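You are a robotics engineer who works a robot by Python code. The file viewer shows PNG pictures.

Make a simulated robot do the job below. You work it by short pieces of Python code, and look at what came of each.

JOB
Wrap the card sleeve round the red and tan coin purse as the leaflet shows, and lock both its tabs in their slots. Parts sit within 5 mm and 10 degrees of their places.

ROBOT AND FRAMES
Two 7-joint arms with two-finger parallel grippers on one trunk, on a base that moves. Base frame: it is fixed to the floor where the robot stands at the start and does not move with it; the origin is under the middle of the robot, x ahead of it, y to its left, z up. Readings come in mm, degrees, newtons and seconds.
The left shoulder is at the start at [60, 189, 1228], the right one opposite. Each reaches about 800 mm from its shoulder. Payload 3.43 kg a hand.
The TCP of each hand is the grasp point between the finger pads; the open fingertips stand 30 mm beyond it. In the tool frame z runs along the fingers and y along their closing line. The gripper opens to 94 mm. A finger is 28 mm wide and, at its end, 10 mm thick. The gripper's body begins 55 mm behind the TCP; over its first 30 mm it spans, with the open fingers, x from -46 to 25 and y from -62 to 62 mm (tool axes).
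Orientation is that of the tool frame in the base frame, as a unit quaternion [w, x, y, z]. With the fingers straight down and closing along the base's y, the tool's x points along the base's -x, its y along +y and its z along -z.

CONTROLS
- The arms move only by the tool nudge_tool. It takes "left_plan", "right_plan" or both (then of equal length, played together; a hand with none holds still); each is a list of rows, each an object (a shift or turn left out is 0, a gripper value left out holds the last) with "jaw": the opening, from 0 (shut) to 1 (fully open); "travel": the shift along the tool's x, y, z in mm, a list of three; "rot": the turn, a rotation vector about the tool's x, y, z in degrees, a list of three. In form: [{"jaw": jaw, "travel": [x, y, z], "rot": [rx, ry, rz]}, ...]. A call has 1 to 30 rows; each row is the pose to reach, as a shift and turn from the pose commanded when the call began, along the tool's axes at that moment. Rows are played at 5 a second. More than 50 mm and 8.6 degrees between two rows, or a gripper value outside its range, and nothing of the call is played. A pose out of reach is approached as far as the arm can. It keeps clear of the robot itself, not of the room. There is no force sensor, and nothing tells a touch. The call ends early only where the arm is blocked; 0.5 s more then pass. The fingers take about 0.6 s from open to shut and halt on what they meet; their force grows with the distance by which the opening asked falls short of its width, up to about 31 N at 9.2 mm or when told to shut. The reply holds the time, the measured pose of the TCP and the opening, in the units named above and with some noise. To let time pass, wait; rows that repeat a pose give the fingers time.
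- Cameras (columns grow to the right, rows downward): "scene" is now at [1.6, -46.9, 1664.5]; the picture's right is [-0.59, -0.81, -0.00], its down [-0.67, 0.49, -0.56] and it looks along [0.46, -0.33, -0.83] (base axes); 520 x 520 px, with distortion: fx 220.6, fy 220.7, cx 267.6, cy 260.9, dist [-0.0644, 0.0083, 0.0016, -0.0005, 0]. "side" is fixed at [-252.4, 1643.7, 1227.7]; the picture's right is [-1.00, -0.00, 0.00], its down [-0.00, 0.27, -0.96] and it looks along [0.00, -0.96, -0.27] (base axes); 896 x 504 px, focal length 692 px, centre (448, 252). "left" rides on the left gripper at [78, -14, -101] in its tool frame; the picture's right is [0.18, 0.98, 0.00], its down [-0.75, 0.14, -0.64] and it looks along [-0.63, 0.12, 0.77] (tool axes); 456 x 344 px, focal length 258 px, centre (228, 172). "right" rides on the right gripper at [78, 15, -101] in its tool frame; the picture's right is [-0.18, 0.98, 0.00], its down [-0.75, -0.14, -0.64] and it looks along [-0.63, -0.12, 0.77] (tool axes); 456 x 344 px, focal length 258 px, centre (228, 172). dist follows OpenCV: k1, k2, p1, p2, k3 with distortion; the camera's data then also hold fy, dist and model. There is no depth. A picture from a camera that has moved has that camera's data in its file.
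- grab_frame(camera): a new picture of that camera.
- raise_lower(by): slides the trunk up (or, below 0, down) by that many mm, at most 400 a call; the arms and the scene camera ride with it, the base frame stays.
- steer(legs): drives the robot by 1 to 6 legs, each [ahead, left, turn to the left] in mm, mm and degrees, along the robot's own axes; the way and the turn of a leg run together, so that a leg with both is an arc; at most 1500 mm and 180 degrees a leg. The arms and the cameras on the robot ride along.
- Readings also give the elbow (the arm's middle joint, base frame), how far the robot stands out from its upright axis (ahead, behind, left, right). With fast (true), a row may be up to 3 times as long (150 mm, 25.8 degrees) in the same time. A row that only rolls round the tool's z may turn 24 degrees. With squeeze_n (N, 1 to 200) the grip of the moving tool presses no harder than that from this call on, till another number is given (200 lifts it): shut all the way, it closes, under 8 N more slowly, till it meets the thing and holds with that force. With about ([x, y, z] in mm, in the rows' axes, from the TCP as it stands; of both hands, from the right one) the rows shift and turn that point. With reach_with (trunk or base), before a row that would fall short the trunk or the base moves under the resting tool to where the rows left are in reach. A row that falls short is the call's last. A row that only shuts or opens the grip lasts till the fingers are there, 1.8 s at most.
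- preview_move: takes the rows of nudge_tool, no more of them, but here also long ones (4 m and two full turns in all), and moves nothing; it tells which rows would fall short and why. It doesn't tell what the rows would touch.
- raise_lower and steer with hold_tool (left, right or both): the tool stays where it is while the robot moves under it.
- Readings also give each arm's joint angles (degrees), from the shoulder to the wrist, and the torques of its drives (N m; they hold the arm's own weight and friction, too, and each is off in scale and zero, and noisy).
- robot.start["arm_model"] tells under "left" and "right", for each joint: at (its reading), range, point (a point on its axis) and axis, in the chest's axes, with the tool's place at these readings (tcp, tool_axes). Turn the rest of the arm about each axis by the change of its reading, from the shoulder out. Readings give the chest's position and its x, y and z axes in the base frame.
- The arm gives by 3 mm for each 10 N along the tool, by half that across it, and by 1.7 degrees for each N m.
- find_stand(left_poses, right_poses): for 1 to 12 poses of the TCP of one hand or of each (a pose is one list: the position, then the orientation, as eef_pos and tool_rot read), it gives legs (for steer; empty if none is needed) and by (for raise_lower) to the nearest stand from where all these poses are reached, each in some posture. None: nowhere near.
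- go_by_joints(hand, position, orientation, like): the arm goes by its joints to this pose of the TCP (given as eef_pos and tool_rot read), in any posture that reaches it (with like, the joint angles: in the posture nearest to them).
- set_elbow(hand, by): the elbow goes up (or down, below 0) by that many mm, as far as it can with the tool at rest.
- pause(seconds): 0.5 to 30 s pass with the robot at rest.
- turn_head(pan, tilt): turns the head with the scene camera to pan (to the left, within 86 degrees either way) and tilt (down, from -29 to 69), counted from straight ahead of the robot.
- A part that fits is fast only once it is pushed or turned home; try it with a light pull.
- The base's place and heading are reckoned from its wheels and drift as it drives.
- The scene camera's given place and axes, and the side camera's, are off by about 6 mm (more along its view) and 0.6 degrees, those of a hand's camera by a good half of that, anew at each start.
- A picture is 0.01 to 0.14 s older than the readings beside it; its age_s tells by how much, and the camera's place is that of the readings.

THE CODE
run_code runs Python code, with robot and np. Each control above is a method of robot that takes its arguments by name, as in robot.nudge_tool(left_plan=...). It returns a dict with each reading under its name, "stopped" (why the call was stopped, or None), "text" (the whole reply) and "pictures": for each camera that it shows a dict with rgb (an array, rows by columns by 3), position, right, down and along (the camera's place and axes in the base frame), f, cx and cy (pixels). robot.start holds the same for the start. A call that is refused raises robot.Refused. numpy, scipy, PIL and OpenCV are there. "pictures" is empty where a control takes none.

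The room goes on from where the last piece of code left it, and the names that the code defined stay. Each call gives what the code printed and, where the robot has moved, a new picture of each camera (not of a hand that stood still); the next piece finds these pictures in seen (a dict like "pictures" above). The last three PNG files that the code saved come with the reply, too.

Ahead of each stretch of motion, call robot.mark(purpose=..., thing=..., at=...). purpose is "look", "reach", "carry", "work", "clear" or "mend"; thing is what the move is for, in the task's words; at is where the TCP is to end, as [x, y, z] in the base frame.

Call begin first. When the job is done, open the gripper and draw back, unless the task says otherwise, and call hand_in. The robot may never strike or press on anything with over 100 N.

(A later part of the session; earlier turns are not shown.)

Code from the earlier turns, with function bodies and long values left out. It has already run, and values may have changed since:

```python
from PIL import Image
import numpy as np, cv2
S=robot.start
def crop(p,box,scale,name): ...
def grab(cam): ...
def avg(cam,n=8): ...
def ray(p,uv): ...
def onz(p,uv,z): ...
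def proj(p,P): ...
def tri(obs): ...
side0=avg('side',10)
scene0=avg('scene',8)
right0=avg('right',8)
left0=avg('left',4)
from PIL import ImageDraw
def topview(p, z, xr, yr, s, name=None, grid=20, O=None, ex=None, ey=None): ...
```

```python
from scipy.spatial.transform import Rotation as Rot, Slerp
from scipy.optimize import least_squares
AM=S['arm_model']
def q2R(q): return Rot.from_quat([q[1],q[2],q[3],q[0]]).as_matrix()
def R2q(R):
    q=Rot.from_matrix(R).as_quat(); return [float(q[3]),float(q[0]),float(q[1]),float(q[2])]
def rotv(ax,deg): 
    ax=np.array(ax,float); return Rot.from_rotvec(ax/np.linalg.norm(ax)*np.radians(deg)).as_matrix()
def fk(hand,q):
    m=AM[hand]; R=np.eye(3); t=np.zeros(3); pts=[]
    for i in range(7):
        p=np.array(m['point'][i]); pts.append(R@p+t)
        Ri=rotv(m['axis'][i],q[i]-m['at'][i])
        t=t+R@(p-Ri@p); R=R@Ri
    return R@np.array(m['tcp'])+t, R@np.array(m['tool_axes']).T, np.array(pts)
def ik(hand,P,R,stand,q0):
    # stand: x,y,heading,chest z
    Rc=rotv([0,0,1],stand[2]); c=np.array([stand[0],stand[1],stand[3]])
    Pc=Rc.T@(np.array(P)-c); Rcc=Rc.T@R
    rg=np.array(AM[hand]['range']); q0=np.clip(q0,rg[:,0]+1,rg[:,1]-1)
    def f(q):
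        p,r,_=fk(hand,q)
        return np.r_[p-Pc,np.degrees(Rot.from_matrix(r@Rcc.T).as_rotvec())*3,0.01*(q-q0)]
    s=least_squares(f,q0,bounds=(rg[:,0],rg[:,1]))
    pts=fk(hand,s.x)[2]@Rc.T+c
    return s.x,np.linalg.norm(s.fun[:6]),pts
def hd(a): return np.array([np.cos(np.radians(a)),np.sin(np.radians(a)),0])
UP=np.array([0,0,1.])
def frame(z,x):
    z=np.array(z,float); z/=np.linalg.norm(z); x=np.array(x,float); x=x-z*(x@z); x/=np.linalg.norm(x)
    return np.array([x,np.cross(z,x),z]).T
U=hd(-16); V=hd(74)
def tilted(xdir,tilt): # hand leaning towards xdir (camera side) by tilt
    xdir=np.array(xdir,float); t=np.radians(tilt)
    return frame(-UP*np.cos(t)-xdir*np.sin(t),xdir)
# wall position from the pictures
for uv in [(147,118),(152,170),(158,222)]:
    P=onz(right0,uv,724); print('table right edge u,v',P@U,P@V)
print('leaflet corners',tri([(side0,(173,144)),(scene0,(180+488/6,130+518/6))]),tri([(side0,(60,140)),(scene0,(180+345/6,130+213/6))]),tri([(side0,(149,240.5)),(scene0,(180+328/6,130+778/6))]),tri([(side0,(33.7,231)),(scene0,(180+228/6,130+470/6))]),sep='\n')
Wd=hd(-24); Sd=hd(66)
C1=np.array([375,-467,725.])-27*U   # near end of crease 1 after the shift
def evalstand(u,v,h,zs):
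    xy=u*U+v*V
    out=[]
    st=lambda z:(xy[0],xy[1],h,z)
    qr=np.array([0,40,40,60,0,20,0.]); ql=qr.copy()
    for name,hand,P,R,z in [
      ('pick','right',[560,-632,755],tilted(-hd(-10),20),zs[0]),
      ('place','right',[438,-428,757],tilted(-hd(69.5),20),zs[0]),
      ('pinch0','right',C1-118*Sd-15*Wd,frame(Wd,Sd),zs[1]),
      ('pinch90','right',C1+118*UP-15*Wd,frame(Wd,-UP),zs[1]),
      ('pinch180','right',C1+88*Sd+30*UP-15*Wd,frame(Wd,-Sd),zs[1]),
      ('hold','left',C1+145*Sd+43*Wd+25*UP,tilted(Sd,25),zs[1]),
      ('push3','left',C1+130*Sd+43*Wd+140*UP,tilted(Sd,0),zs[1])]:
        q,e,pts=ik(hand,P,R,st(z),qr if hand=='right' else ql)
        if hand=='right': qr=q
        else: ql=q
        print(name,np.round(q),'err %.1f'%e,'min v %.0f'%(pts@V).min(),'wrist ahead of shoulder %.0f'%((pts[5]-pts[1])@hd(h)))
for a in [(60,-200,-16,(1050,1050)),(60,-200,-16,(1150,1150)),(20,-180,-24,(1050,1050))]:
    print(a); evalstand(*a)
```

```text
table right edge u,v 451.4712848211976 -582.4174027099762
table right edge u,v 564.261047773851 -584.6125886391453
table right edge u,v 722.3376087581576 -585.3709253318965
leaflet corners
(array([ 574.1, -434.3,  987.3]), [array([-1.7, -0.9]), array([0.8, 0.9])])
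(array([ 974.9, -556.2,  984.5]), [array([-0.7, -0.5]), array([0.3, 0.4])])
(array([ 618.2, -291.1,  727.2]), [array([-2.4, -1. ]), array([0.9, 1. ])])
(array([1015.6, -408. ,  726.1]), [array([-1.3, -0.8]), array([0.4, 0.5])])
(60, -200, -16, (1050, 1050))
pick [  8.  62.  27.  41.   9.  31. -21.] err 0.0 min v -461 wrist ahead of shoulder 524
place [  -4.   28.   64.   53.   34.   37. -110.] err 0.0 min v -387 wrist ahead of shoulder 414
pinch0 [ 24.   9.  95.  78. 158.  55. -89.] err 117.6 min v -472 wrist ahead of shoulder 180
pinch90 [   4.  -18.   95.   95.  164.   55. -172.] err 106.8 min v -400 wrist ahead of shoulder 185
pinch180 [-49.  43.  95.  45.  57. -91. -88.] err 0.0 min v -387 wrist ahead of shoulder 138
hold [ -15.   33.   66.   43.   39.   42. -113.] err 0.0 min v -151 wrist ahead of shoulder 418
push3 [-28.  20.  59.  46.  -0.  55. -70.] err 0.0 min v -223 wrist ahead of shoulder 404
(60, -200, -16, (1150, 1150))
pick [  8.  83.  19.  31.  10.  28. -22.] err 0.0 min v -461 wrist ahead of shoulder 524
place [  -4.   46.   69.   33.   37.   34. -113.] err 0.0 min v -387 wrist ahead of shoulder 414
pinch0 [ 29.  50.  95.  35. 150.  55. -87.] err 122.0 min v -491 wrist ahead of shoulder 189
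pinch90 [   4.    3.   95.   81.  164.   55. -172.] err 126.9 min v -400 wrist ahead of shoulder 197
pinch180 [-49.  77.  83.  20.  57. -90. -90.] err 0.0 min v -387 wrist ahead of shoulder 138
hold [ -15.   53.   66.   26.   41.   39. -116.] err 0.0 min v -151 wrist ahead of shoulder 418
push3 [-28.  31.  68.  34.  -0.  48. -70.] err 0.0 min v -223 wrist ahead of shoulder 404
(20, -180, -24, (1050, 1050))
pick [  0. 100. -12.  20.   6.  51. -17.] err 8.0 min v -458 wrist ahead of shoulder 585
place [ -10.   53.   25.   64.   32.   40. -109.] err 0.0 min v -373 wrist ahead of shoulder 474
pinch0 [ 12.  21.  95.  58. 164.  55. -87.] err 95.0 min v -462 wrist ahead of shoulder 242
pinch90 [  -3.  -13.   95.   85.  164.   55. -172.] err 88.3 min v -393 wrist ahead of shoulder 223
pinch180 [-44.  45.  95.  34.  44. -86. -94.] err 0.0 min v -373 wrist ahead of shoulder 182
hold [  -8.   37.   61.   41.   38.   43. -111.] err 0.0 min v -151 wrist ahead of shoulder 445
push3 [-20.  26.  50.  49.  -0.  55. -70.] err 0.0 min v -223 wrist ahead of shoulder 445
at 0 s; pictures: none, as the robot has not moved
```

```python
def evalstand(u,v,h,z,Wa=-24):
    xy=u*U+v*V; st=(xy[0],xy[1],h,z)
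    Wd=hd(Wa); Sd=hd(Wa+90)
    q=np.array([0,40,80,40,0,-60,90.])
    for name,P,R in [
      ('pre',C1-118*Sd-55*Wd,frame(Wd,Sd)),
      ('pinch0',C1-118*Sd-15*Wd,frame(Wd,Sd)),
      ('pinch90',C1+118*UP-15*Wd,frame(Wd,-UP)),
      ('pinch180',C1+88*Sd+30*UP-15*Wd,frame(Wd,-Sd)),
      ('out',C1+88*Sd+30*UP-55*Wd,frame(Wd,-Sd))]:
        q,e,pts=ik('right',P,R,st,q)
        print(' ',name,np.round(q),'err %.1f'%e,'min v %.0f'%(pts@V).min(),'wrist ahead of shoulder %.0f'%((pts[5]-pts[1])@hd(h)),'elbow',np.round(pts[3]))
    q,e,pts=ik('right',[560,-632,755],tilted(-hd(-10),25),st,np.array([0,40,40,60,0,20,0.])); print('  pick',np.round(q),round(e,1))
    q,e,pts=ik('left',C1+145*Sd+43*Wd+25*UP,tilted(Sd,25),st,np.array([0,40,40,60,0,20,-90.])); print('  hold',np.round(q),round(e,1))
    q,e,pts=ik('left',C1+130*Sd+43*Wd+140*UP,tilted(Sd,0),st,q); print('  push',np.round(q),round(e,1))
for a in [(40,-190,-16,1100),(20,-170,-24,1080),(20,-130,-24,1080),(0,-200,-24,1050)]:
    print(a); evalstand(*a)
Wd=hd(-24); Sd=hd(66)
pose=lambda P,R:[float(x) for x in P]+R2q(R)
r=robot.find_stand(right_poses=[pose([560,-632,755],tilted(-hd(-10),25)),pose([438,-428,757],tilted(-hd(69.5),25)),pose(C1-118*Sd-55*Wd,frame(Wd,Sd)),pose(C1+118*UP-15*Wd,frame(Wd,-UP)),pose(C1+88*Sd+30*UP-55*Wd,frame(Wd,-Sd))],
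   left_poses=[pose(C1+145*Sd+43*Wd+25*UP,tilted(Sd,25)),pose(C1+130*Sd+43*Wd+140*UP,tilted(Sd,0))])
print(r['text'])
crop(side0,(150,0,460,504),2.5,'a.png')
```

```text
(40, -190, -16, 1100)
  pre [  29.   70.   95.   34.  -22. -108.   83.] err 0.0 min v -455 wrist ahead of shoulder 89 elbow [ 102. -500.  992.]
  pinch0 [  23.   69.   91.   34.  -15. -103.   87.] err 0.0 min v -448 wrist ahead of shoulder 129 elbow [ 124. -496.  996.]
  pinch90 [ -23.   37.   87.   74.   32. -105.   10.] err 0.0 min v -377 wrist ahead of shoulder 145 elbow [ 198. -363. 1111.]
  pinch180 [-44.  69.  62.  62.  52. -98. -80.] err 0.0 min v -377 wrist ahead of shoulder 158 elbow [ 208. -277. 1026.]
  out [-53.  69.  65.  63.  62. -98. -75.] err 0.0 min v -377 wrist ahead of shoulder 118 elbow [ 182. -247. 1024.]
  pick [  9.  74.  24.  33.  15.  26. -27.] 0.0
  hold [ -16.   51.   48.   47.   42.   38. -117.] 0.0
  push [-28.  35.  44.  52.  -0.  48. -70.] 0.0
(20, -170, -24, 1080)
  pre [  17.   62.   95.   35.  -17. -101.   87.] err 0.0 min v -442 wrist ahead of shoulder 143 elbow [  80. -475.  997.]
  pinch0 [ 13.  62.  90.  34. -13. -96.  89.] err 0.0 min v -442 wrist ahead of shoulder 183 elbow [  97. -475.  998.]
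  pinch90 [-22.  30.  87.  72.  22. -98.   3.] err 0.0 min v -363 wrist ahead of shoulder 183 elbow [ 155. -370. 1116.]
  pinch180 [-42.  63.  66.  59.  42. -95. -85.] err 0.0 min v -363 wrist ahead of shoulder 183 elbow [ 183. -290. 1028.]
  out [-49.  61.  69.  61.  49. -98. -81.] err 0.0 min v -363 wrist ahead of shoulder 143 elbow [ 166. -264. 1027.]
  pick [  2. 104. -12.  20.   9.  44. -21.] 3.6
  hold [  -9.   47.   49.   50.   42.   38. -115.] 0.0
  push [-21.  33.  44.  53.  -0.  50. -69.] 0.0
(20, -130, -24, 1080)
  pre [ 29.  62.  94.  33. -29. -97.  86.] err 0.0 min v -442 wrist ahead of shoulder 149 elbow [  66. -464.  998.]
  pinch0 [ 24.  63.  89.  31. -24. -93.  89.] err 0.0 min v -442 wrist ahead of shoulder 189 elbow [  86. -462.  997.]
  pinch90 [-11.  27.  92.  69.  11. -97.   1.] err 0.0 min v -325 wrist ahead of shoulder 189 elbow [ 149. -370. 1116.]
  pinch180 [-33.  60.  73.  55.  33. -97. -85.] err 0.0 min v -323 wrist ahead of shoulder 189 elbow [ 188. -288. 1028.]
  out [ -40.   58.   77.   58.   40. -100.  -81.] err 0.0 min v -323 wrist ahead of shoulder 149 elbow [ 174. -265. 1026.]
  pick [  6. 104. -12.  20.  12.  44. -26.] 9.3
  hold [ -14.   50.   46.   48.   42.   38. -110.] 0.0
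  push [-25.  39.  39.  49.  -0.  53. -65.] 0.0
(0, -200, -24, 1050)
  pre [   4.   52.   95.   45.   -4. -102.   89.] err 0.0 min v -436 wrist ahead of shoulder 159 elbow [  84. -472.  997.]
  pinch0 [  3.  53.  90.  43.  -3. -96.  90.] err 0.0 min v -442 wrist ahead of shoulder 199 elbow [  97. -476.  998.]
  pinch90 [-28.  26.  80.  78.  28. -94.   2.] err 0.0 min v -393 wrist ahead of shoulder 199 elbow [ 134. -371. 1115.]
  pinch180 [-45.  59.  60.  64.  45. -92. -88.] err 0.0 min v -393 wrist ahead of shoulder 199 elbow [ 165. -296. 1027.]
  out [-51.  57.  64.  67.  51. -95. -84.] err 0.0 min v -393 wrist ahead of shoulder 159 elbow [ 148. -273. 1028.]
  pick [ -1. 101. -12.  20.   7.  45. -16.] 10.0
  hold [  -5.   45.   45.   53.   39.   42. -115.] 0.0
  push [-17.  32.  40.  55.  -0.  53. -73.] 0.0
legs: [[150.0, -150.0, 0.0], [0.0, 0.0, -15.0]]
by: -100.0
at 0 s; pictures: scene, side, a.png
```

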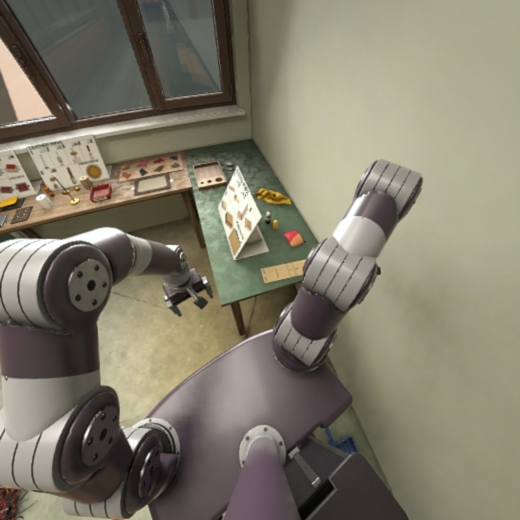

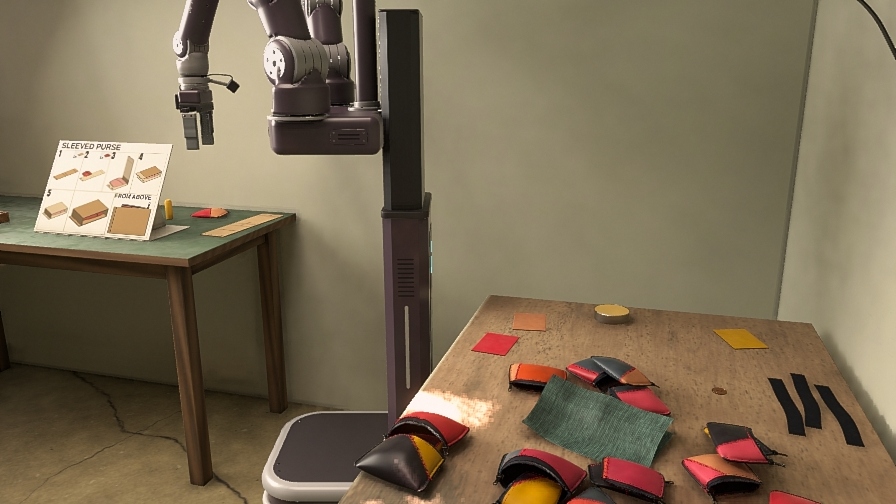

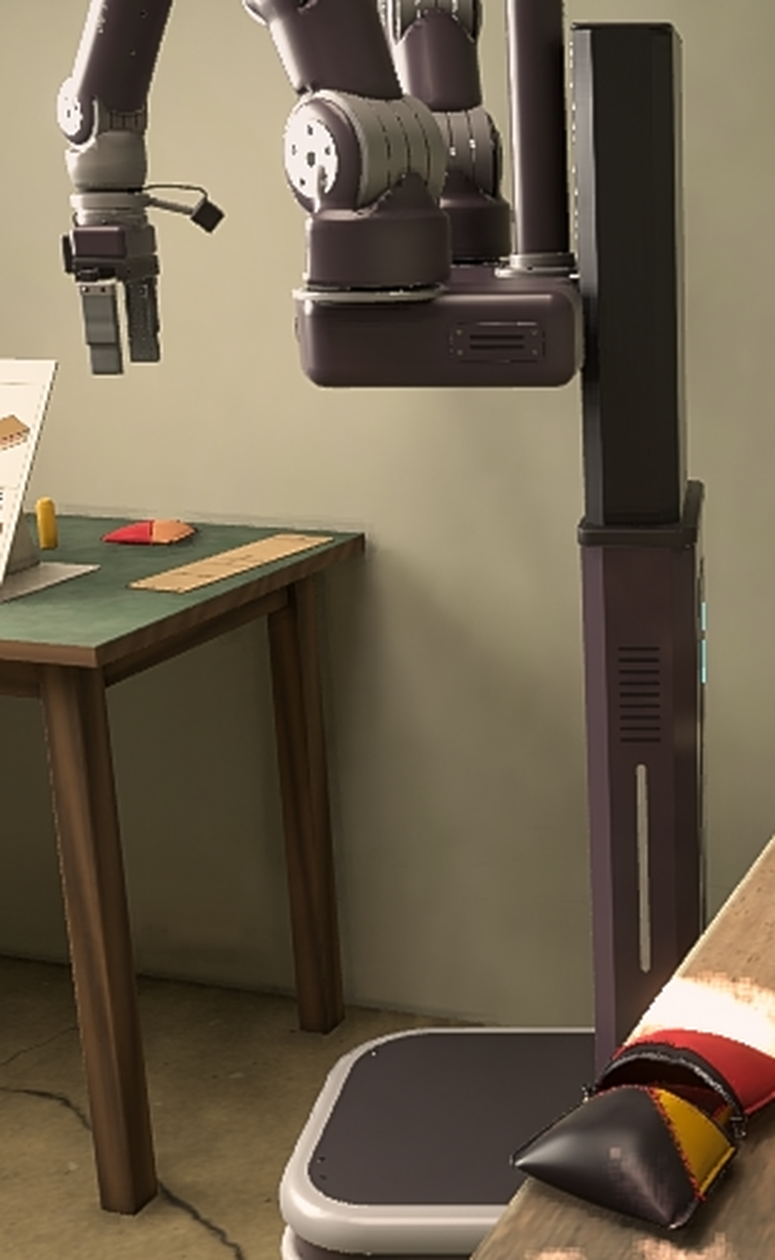

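```python
for uv in [(327,430),(335,447),(350,437),(357,452)]:
    for z in [0,100,300]:
        P=onz(scene0,uv,z); print(uv,z,P,'u,v',round(P@U),round(P@V))
crop(scene0,(280,380,400,520),8,'a.png')
for uv in [(262,480),(285,418),(310,411)]:
    for z in [150,200,250]:
        print(uv,z,onz(side0,uv,z))
```

```text
(327, 430) 0 [-311.9 -269.9    0. ] u,v -225 -345
(327, 430) 100 [-293.  -256.5  100. ] u,v -211 -327
(327, 430) 300 [-255.4 -229.7  300. ] u,v -182 -291
(335, 447) 0 [-403.8 -249.2    0. ] u,v -320 -351
(335, 447) 100 [-379.5 -237.   100. ] u,v -299 -332
(335, 447) 300 [-330.8 -212.7  300. ] u,v -259 -296
(350, 437) 0 [-424.2 -357.4    0. ] u,v -309 -460
(350, 437) 100 [-398.6 -338.7  100. ] u,v -290 -435
(350, 437) 300 [-347.4 -301.4  300. ] u,v -251 -385
(357, 452) 0 [-502.2 -336.6    0. ] u,v -390 -462
(357, 452) 100 [-471.9 -319.2  100. ] u,v -366 -437
(357, 452) 300 [-411.4 -284.4  300. ] u,v -317 -387
(262, 480) 150 [242.8  31.9 150. ]
(262, 480) 200 [219.8 106.6 200. ]
(262, 480) 250 [196.9 181.4 250. ]
(285, 418) 150 [ 256.7 -298.7  150. ]
(285, 418) 200 [ 233.1 -208.6  200. ]
(285, 418) 250 [ 209.5 -118.5  250. ]
(310, 411) 150 [ 187.3 -343.4  150. ]
(310, 411) 200 [ 166.9 -251.2  200. ]
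(310, 411) 250 [ 146.5 -159.   250. ]
at 0 s; pictures: a.png
```

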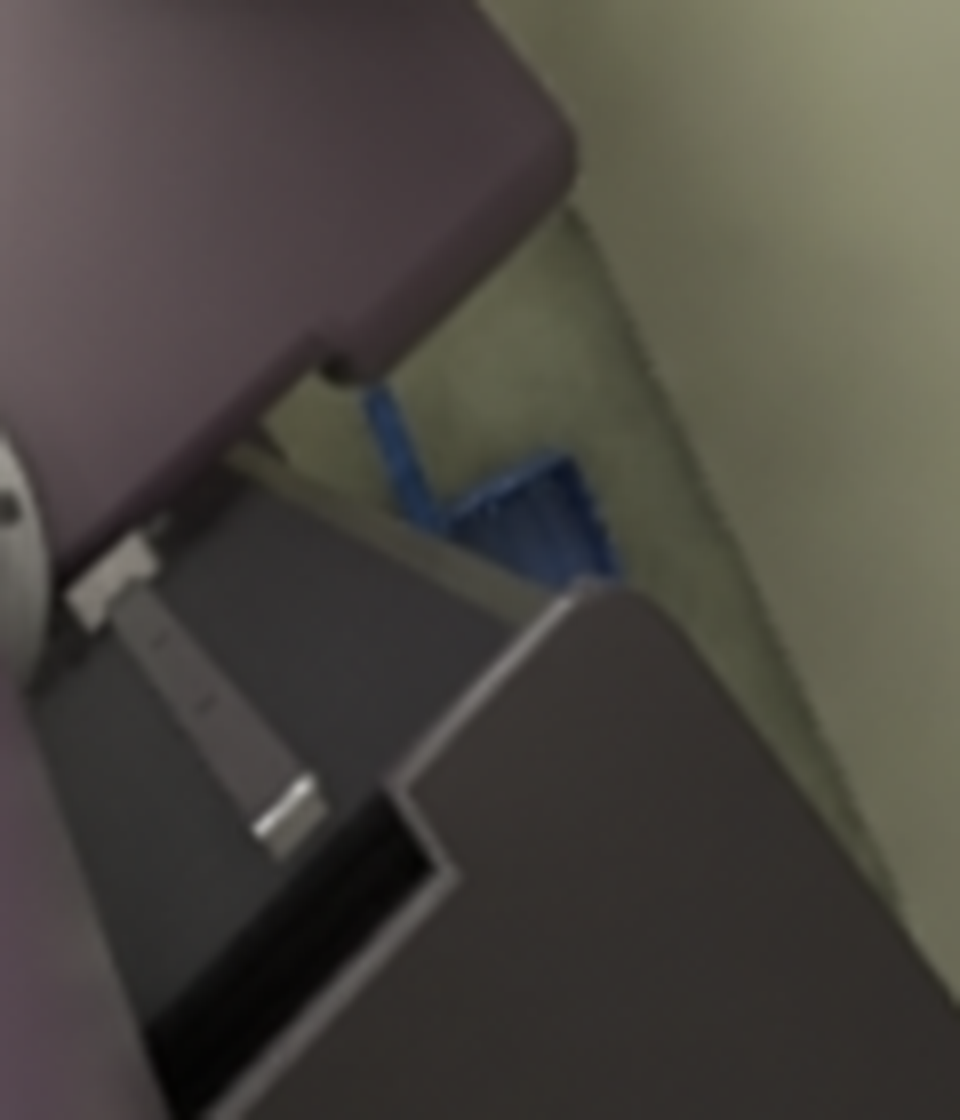

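```python
def chestclear(pts,st):
    Rc=rotv([0,0,1],st[2]); c=np.array([st[0],st[1],st[3]])
    L=np.array([pts[3]*(1-t)+pts[4]*t for t in np.linspace(0,1,5)]+[pts[4]*(1-t)+pts[5]*t for t in np.linspace(0,1,10)]+[pts[6]])
    L=(L-c)@Rc
    lo=np.array([-110,-255,-200]); hi=np.array([130,255,-110])
    return np.linalg.norm(np.maximum(0,np.maximum(lo-L,L-hi)),axis=1).min()
def evalstand(u,v,h,z,Wa=-24):
    xy=u*U+v*V; st=(xy[0],xy[1],h,z)
    Wd=hd(Wa); Sd=hd(Wa+90)
    q=np.array([0,40,80,40,0,-60,90.])
    for name,P,R in [
      ('pre',C1-118*Sd-55*Wd,frame(Wd,Sd)),
      ('pinch0',C1-118*Sd-15*Wd,frame(Wd,Sd)),
      ('pinch90',C1+118*UP-15*Wd,frame(Wd,-UP)),
      ('pinch180',C1+88*Sd+30*UP-15*Wd,frame(Wd,-Sd)),
      ('out',C1+88*Sd+30*UP-55*Wd,frame(Wd,-Sd))]:
        q,e,pts=ik('right',P,R,st,q)
        print(' ',name,np.round(q),'err %.1f'%e,'min v %.0f'%(pts@V).min(),'chest clear %.0f'%chestclear(pts,st))
    q,e,pts=ik('right',[560,-632,755],tilted(-hd(-10),25),st,np.array([0,40,40,60,0,20,0.])); print('  pick',np.round(q),round(e,1))
    q,e,pts=ik('left',C1+145*Sd+43*Wd+25*UP,tilted(Sd,25),st,np.array([0,40,40,60,0,20,-90.])); print('  hold',np.round(q),round(e,1))
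    q,e,pts=ik('left',C1+130*Sd+43*Wd+140*UP,tilted(Sd,0),st,q); print('  push',np.round(q),round(e,1))
for a in [(70,-130,-16,1150),(70,-130,-24,1150),(55,-110,-20,1100),(55,-110,-20,1160)]:
    print(a); evalstand(*a)
```

```text
(70, -130, -16, 1150)
  pre [ 62.  87.  82.  25. -54. -98.  79.] err 0.0 min v -464 chest clear 68
  pinch0 [ 49.  87.  79.  24. -42. -97.  83.] err 0.0 min v -456 chest clear 67
  pinch90 [  -1.   50.   93.   60.   10. -113.    4.] err 0.0 min v -325 chest clear 82
  pinch180 [ -35.   81.   69.   49.   45. -103.  -77.] err 0.0 min v -317 chest clear 99
  out [ -47.   81.   72.   49.   57. -102.  -72.] err 0.0 min v -317 chest clear 64
  pick [  16.   87.    2.   51. -150.  -19.  131.] 0.0
  hold [ -24.   59.   50.   39.   47.   34. -114.] 0.0
  push [-36.  43.  47.  45.  -0.  46. -62.] 0.0
(70, -130, -24, 1150)
  pre [ 42.  87.  81.  24. -43. -99.  82.] err 0.0 min v -456 chest clear 59
  pinch0 [ 33.  87.  78.  23. -33. -97.  86.] err 0.0 min v -448 chest clear 74
  pinch90 [ -12.   49.   90.   59.   12. -108.    4.] err 0.0 min v -325 chest clear 99
  pinch180 [ -40.   80.   66.   48.   41. -101.  -80.] err 0.0 min v -323 chest clear 94
  out [ -50.   80.   69.   49.   51. -102.  -76.] err 0.0 min v -323 chest clear 63
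  pick [  7.  92.  11.  24.  17.  30. -34.] 0.0
  hold [ -16.   52.   60.   39.   51.   32. -118.] 0.0
  push [-29.  34.  57.  45.  -0.  43. -61.] 0.0
(55, -110, -20, 1100)
  pre [ 51.  69.  91.  31. -48. -97.  82.] err 0.0 min v -454 chest clear 73
  pinch0 [ 42.  69.  88.  30. -38. -95.  86.] err 0.0 min v -447 chest clear 81
  pinch90 [   2.   32.   95.   70.    3. -107.    1.] err 0.0 min v -325 chest clear 87
  pinch180 [ -29.   65.   76.   56.   34. -104.  -80.] err 0.0 min v -301 chest clear 114
  out [ -38.   65.   80.   57.   44. -106.  -75.] err 0.0 min v -301 chest clear 81
  pick [ 13.  81.  17.  28.  18.  33. -36.] 0.0
  hold [ -22.   51.   49.   46.   45.   35. -109.] 0.0
  push [-33.  40.  42.  47.  -0.  51. -61.] 0.0
(55, -110, -20, 1160)
  pre [ 51.  90.  76.  23. -47. -96.  83.] err 0.0 min v -450 chest clear 66
  pinch0 [ 42.  91.  72.  22. -38. -94.  87.] err 0.0 min v -443 chest clear 74
  pinch90 [   2.   52.   91.   55.    3. -108.    1.] err 0.0 min v -325 chest clear 105
  pinch180 [ -29.   83.   68.   44.   34. -102.  -82.] err 0.0 min v -301 chest clear 108
  out [ -38.   83.   71.   45.   44. -104.  -77.] err 0.0 min v -301 chest clear 82
  pick [ 13. 104.  -3.  21.  17.  36. -35.] 0.0
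  hold [ -22.   64.   47.   37.   46.   34. -112.] 0.0
  push [-33.  48.  43.  43.  -0.  47. -61.] 0.0
at 0 s; pictures: none, as the robot has not moved
```

```python
from scipy.interpolate import PchipInterpolator, CubicSpline
from scipy.spatial.transform import RotationSpline
CMD={}; LAST={'r':S}
def meas(r,h): return np.array(r[h+'_eef_pos'],float), q2R(r[h+'_tool_rot'])
def sync(r,hands=('left','right')):
    for h in hands: CMD[h]=meas(r,h)
sync(S); JAW={'left':1.0,'right':1.0}
def ease(n):
    t=np.arange(1,n+1)/n
    return 0.35*t+0.65*(3*t*t-2*t**3)
def path(h,wps,n=None,vmax=42,wmax=7.5,lin=False):
    # wps: list of (P,R[,jaw]); smooth path from the commanded pose
    Ps=[CMD[h][0]]+[np.array(w[0],float) for w in wps]; Rs=[CMD[h][1]]+[w[1] for w in wps]
    js=[JAW[h]]
    for w in wps: js.append(w[2] if len(w)>2 and w[2] is not None else js[-1])
    d=[max(np.linalg.norm(Ps[i+1]-Ps[i])/vmax,np.degrees(Rot.from_matrix(Rs[i].T@Rs[i+1]).magnitude())/wmax,0.3) for i in range(len(wps))]
    T=np.r_[0,np.cumsum(d)]
    if n is None: n=int(np.ceil(T[-1]*1.38))
    t=ease(n)*T[-1]; t[-1]=T[-1]
    P=np.array([np.interp(t,T,np.array(Ps)[:,k]) for k in range(3)]).T if (lin or len(wps)==1) else PchipInterpolator(T,np.array(Ps))(t)
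    R=Slerp(T,Rot.from_matrix(np.array(Rs)))(t).as_matrix()
    J=np.interp(t,T,js)
    return [(P[i],R[i],float(J[i])) for i in range(n)]
def torows(h,poses):
    P0,R0=CMD[h]; rows=[]
    for P,R,j in poses:
        row={'travel':[float(x) for x in R0.T@(P-P0)],'rot':[float(x) for x in np.degrees(Rot.from_matrix(R0.T@R).as_rotvec())]}
        if j is not None: row['jaw']=float(np.clip(j,0,1))
        rows.append(row)
    return rows
def pad(a,n): return a+[a[-1]]*(n-len(a))
def plans(L,Rr):
    n=max(len(L or []),len(Rr or [])); kw={}
    if L: kw['left_plan']=torows('left',pad(L,n))
    if Rr: kw['right_plan']=torows('right',pad(Rr,n))
    return kw
def report(r):
    print('t',r['clock'],'stopped',r['stopped'],'chest',r['chest position'])
    for h in ('left','right'):
        P,R=meas(r,h)
        print(' ',h,P,'err',P-CMD[h][0],'rot err %.2f'%np.degrees(Rot.from_matrix(R@CMD[h][1].T).magnitude()),'w',r[h+'_grip_width'],'q',r[h+'_joint angles'],'tau',r[h+'_joint torques'])
def go(L=None,Rr=None,**k):
    r=robot.nudge_tool(**plans(L,Rr),**k); LAST['r']=r
    for h,pl in (('left',L),('right',Rr)):
        if pl:
            CMD[h]=(np.array(pl[-1][0]),np.array(pl[-1][1]))
            js=[p[2] for p in pl if p[2] is not None]
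            if js: JAW[h]=js[-1]
    report(r)
    if r['stopped']: print(r['text'])
    return r
def prev(L=None,Rr=None):
    r=robot.preview_move(**plans(L,Rr)); print(r['text'])
stand_xy=55*U-115*V; Rb=rotv(UP,-20); dz=-128
def before(P,R): return Rb.T@(np.array(P)-stand_xy)-dz*UP, Rb.T@R
Llook=(620*U+0*V+900*UP, tilted(hd(74+40),30))
Rlook=(470*U-410*V+900*UP, tilted(-hd(-14),12))
Lb=before(*Llook); Rbb=before(*Rlook); print(Lb[0],Rbb[0])
pl=path('left',[Lb]); pr=path('right',[Rbb]); n=max(len(pl),len(pr)); pl=path('left',[Lb],n); pr=path('right',[Rbb],n); print(n)
prev(pl,pr)
```

```text
[ 555.6  154.1 1028. ] [ 434.6 -265.3 1028. ]
13
every row is in reach
at 0 s; pictures: scene, side
```

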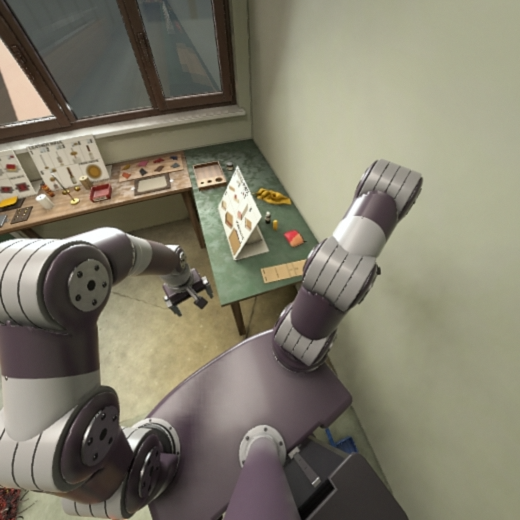

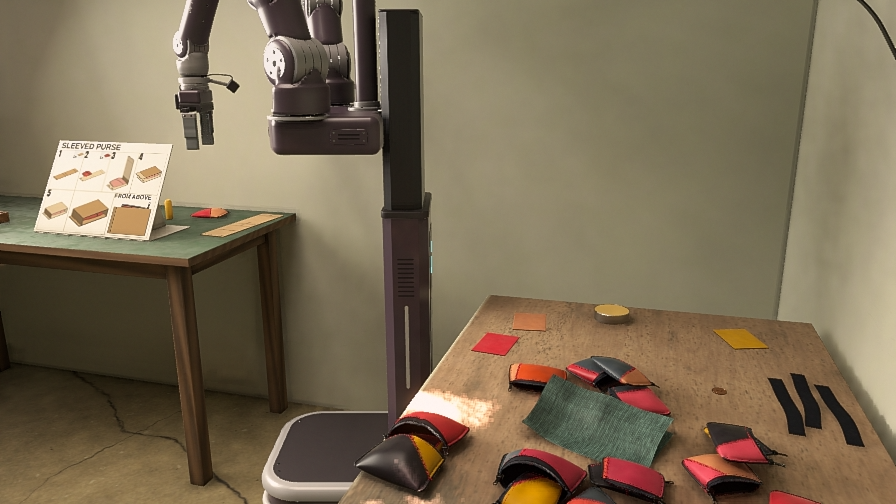

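```python
robot.mark(purpose='reach',thing='red and tan coin purse',at=[float(x) for x in Rlook[0]])
r=go(pl,pr)
r=robot.steer(legs=[[41,-122,-20]]); print(r['stopped'],r['robot x, y, heading'])
if not r['stopped']:
    r=robot.raise_lower(by=float(1100-r['chest position'][2])); print(r['text'])
sync(r)
```

```text
t 3.7 stopped None chest [2.6, -0.3, 1226.8]
  left [ 554.5  155.6 1029.8] err [-1.1  1.5  1.8] rot err 0.24 w 93.6 q [5.6, 24.2, 45.0, 71.8, 52.3, 29.6, -95.8] tau [0.85, -12.7, -8.89, -3.35, 0.71, -0.01, 0.07]
  right [ 433.4 -265.1 1026.1] err [-1.2  0.2 -1.9] rot err 0.14 w 93.8 q [13.6, 16.7, 33.0, 104.4, 16.0, 15.0, -34.6] tau [-0.78, -10.99, -7.39, -2.27, 0.12, -0.16, 0.02]
None [19.0, -124.4, -21.0]
clock: 7.7
left_eef_pos: [595.3, -178.9, 903.4]
left_tool_rot: [0.216, 0.533, 0.806, -0.142]
left_grip_width: 93.6
left_joint angles: [5.6, 23.7, 46.0, 71.0, 52.0, 29.7, -95.5]
left_joint torques: [1.26, -12.25, -8.74, -3.45, 0.69, -0.01, 0.06]
left_elbow: [357.5, -33.1, 1270.5]
right_eef_pos: [330.8, -529.1, 899.0]
right_tool_rot: [0.104, 0.131, 0.986, -0.013]
right_grip_width: 93.8
right_joint angles: [13.7, 16.5, 33.6, 104.0, 16.2, 15.0, -34.9]
right_joint torques: [-0.83, -10.15, -7.59, -2.72, 0.2, -0.18, -0.02]
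right_elbow: [165.0, -432.6, 1328.5]
trunk travel left (down, up): [-673.0, 317.0]
robot x, y, heading: [19.0, -124.3, -21.0]
stands out: [613.0, 242.0, 289.0, 329.0]
chest position: [22.2, -127.9, 1102.0]
chest axes: [[0.9336, -0.3583, -0.0016], [0.3583, 0.9336, 0.0002], [0.0015, -0.0007, 1.0]]
head pan, tilt: [-36.1, 55.6]
at 8 s; pictures: scene, right, left, side
```

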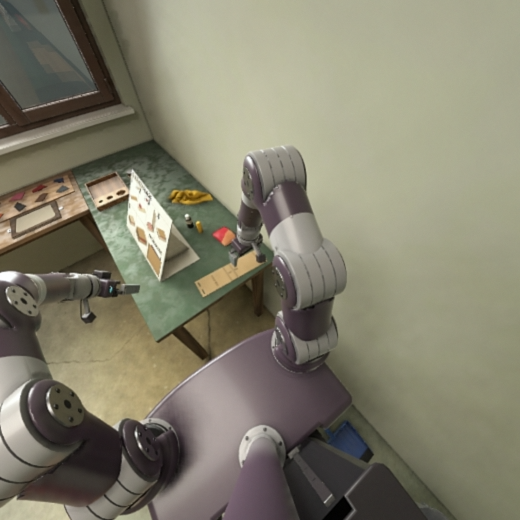

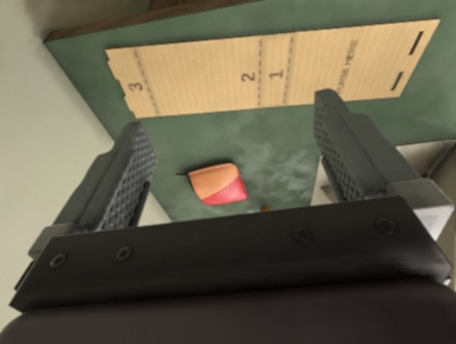

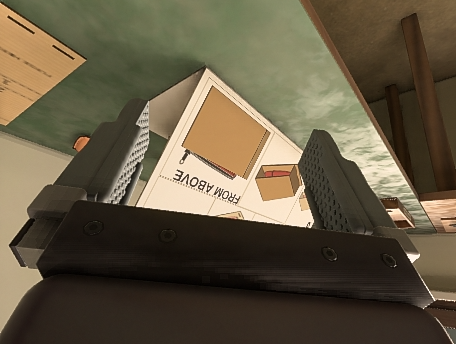

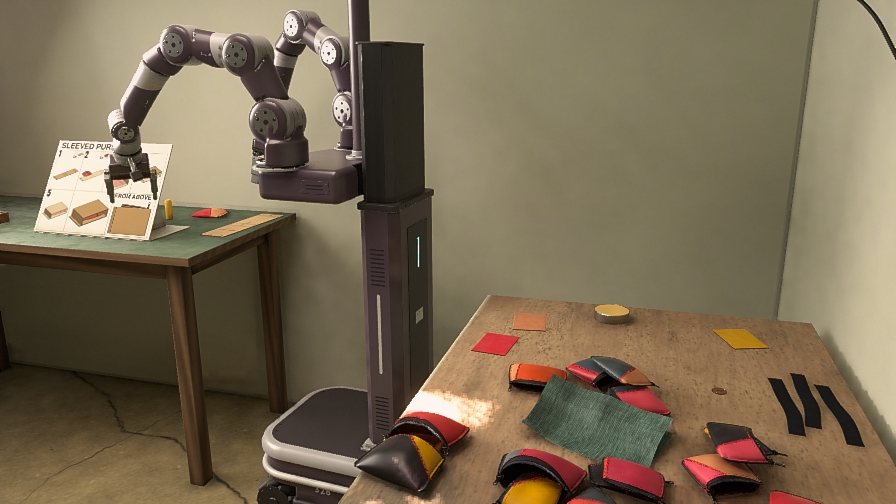

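```python
left1=avg('left',8); right1=avg('right',8); scene1=avg('scene',6)
im=Image.fromarray(left1['rgb']).crop((130,55,320,225)).resize((190*7,170*7),Image.LANCZOS); im.save('a.png')
crop(right1,(30,0,456,230),3.4,'b.png')
topview(right1,725,(270,650),(-740,-300),3,'c.png',20)
```

```text
at 8 s; pictures: a.png, b.png, c.png
```

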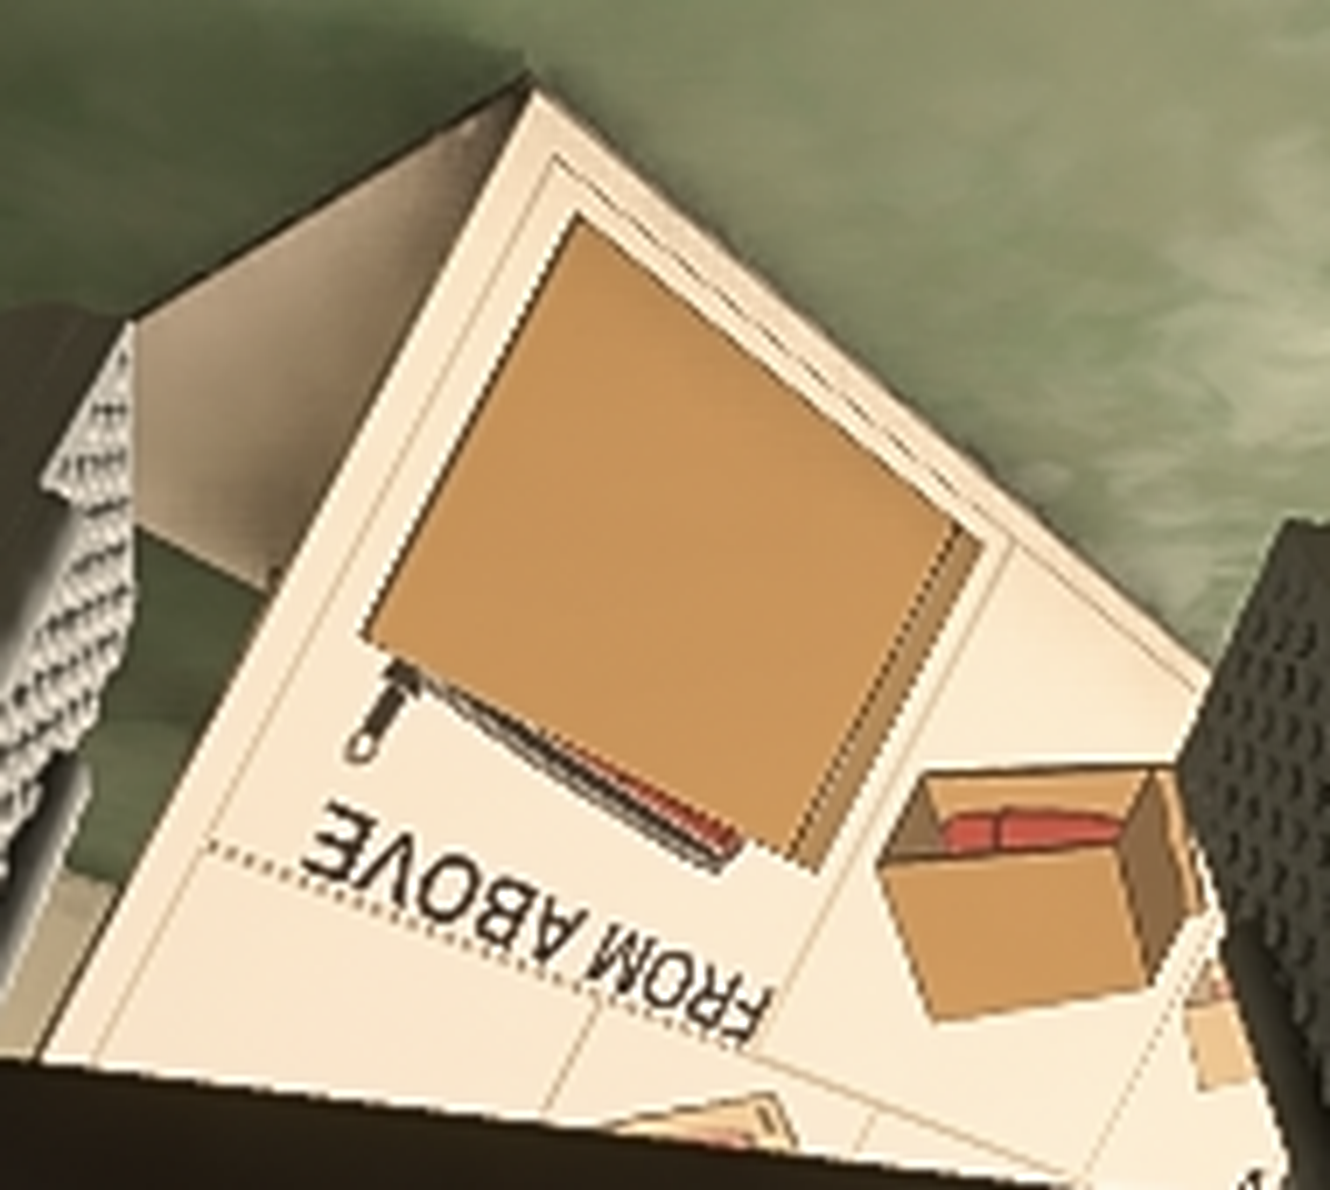

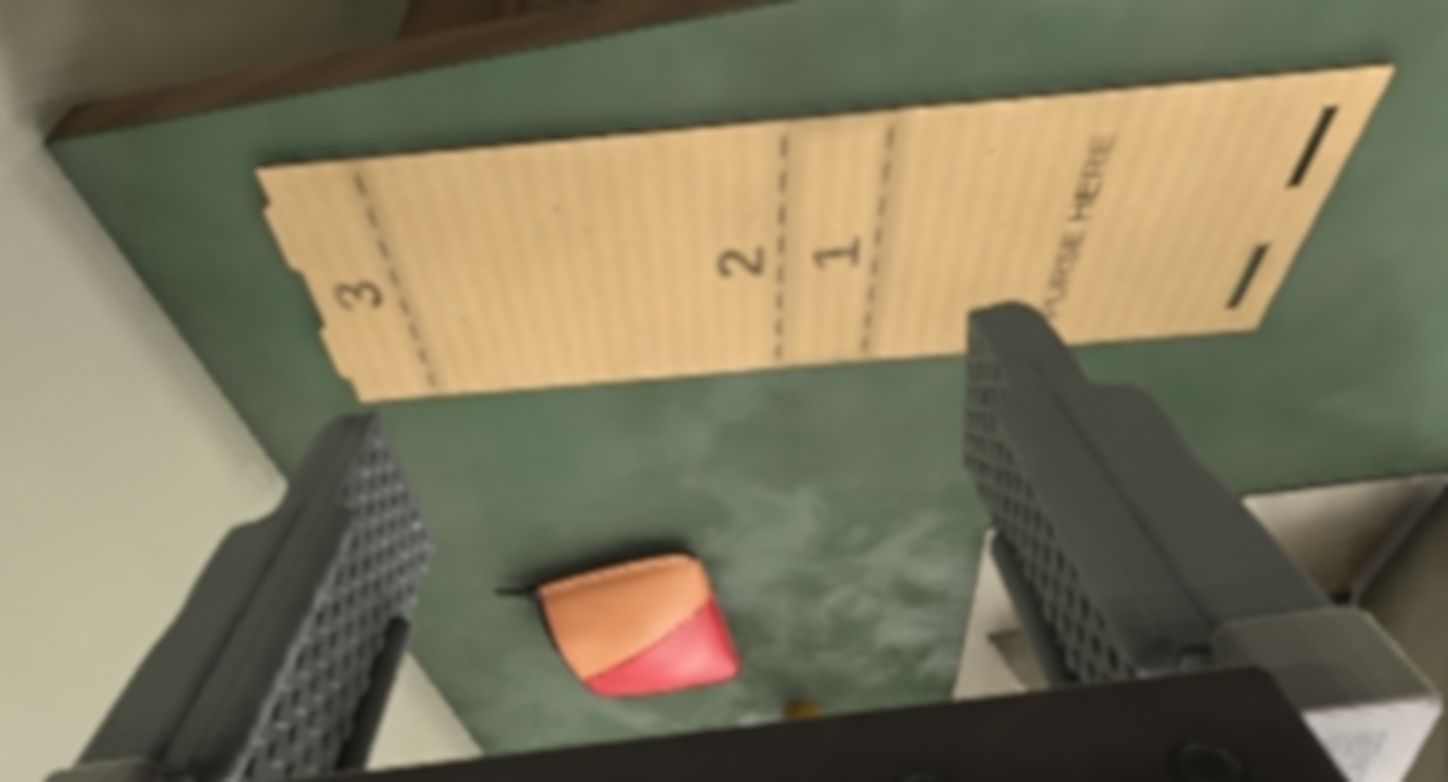

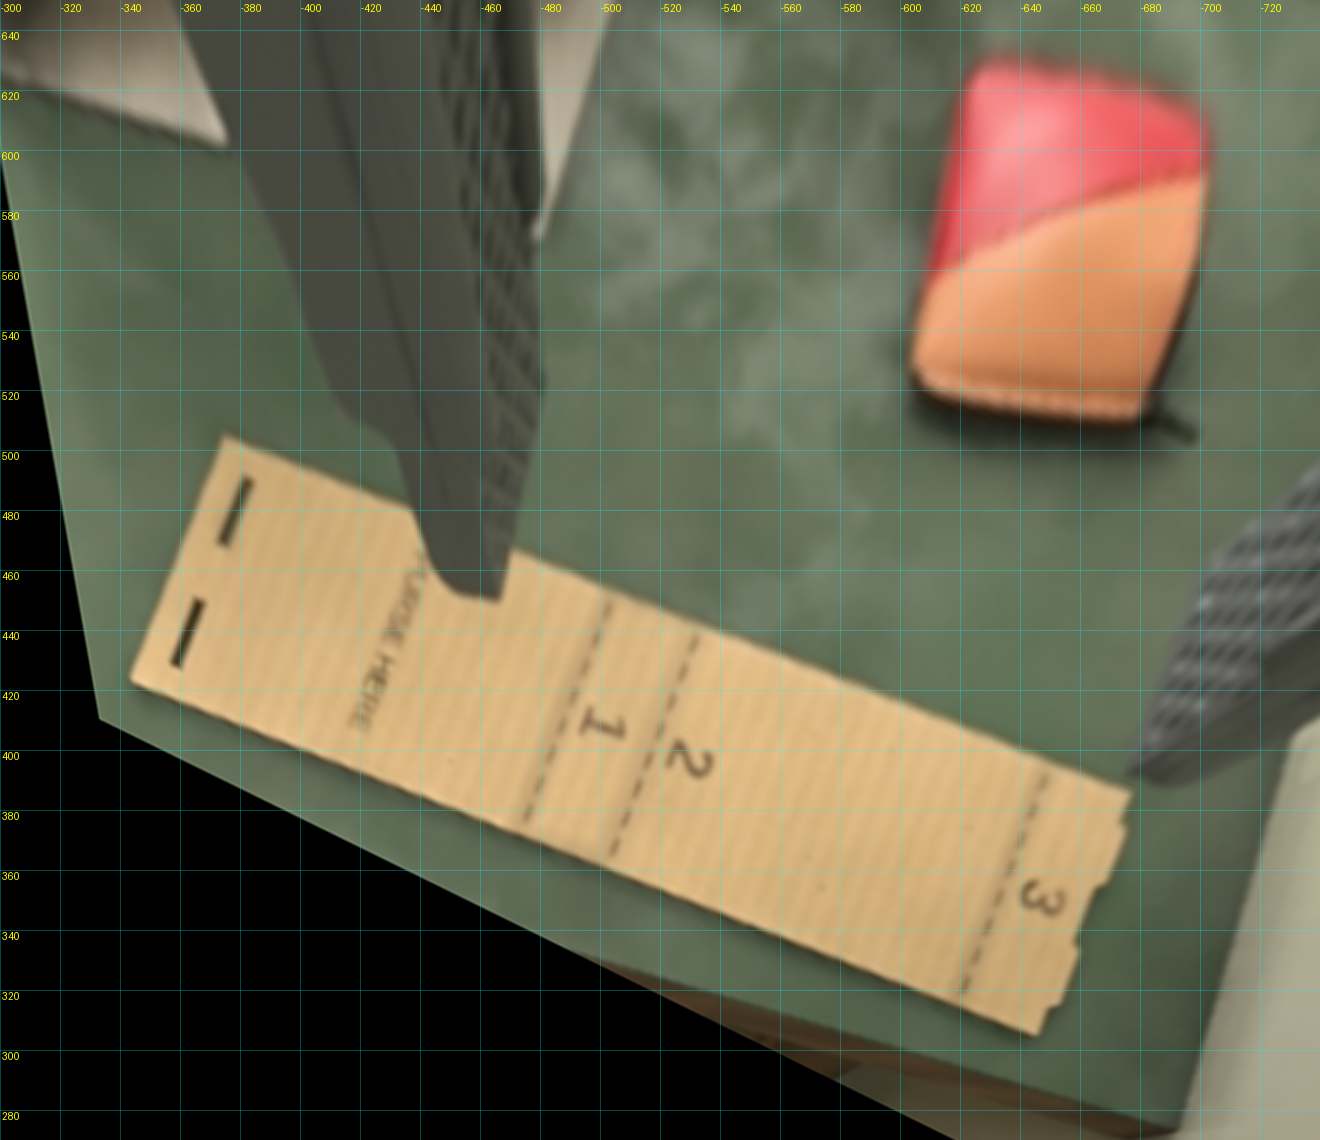

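```python
c=np.array([(578,212),(982,545),(815,872),(361,636)])/7+np.array([130,55])
# plane of the leaflet
Lp=np.array([[574.1,-434.3,987.3],[974.9,-556.2,984.5],[618.2,-291.1,727.2],[1015.6,-408,726.1]])
n=np.linalg.svd(Lp-Lp.mean(0))[2][2]
P3=[]
for uv in c:
    o,d=ray(left1,uv); P3.append(o+d*((Lp.mean(0)-o)@n)/(d@n))
P3=np.array(P3); print([np.linalg.norm(P3[i]-P3[(i+1)%4]) for i in range(4)])
Ls,Ws=136.5,86.0; s=7
dst=np.array([(Ls,0),(0,0),(0,Ws),(Ls,Ws)],float)
dstp=np.c_[(dst[:,0]+15)*s,(125-dst[:,1])*s]
H=cv2.getPerspectiveTransform((c-0.5).astype(np.float32),(dstp-0.5).astype(np.float32))
out=cv2.warpPerspective(left1['rgb'],H,(int(165*s),int(135*s)),flags=cv2.INTER_CUBIC)
im=Image.fromarray(out); d=ImageDraw.Draw(im,'RGBA')
for x in range(0,141,10):
    d.line([((x+15)*s,0),((x+15)*s,135*s)],fill=(0,120,255,70)); d.text(((x+15)*s+2,2),str(x),fill=(0,0,255,255))
for y in range(0,121,10):
    d.line([(0,(125-y)*s),(165*s,(125-y)*s)],fill=(0,120,255,70)); d.text((2,(125-y)*s),str(y),fill=(0,0,255,255))
im.save('a.png')
topview(right1,737,(470,640),(-720,-570),6,'b.png',10)
topview(scene1,737,(470,640),(-720,-570),6,'c.png',10)
```

```text
[np.float64(129.12930763305712), np.float64(80.47802159752138), np.float64(129.8867140398184), np.float64(80.9020809390337)]
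at 8 s; pictures: a.png, b.png, c.png
```

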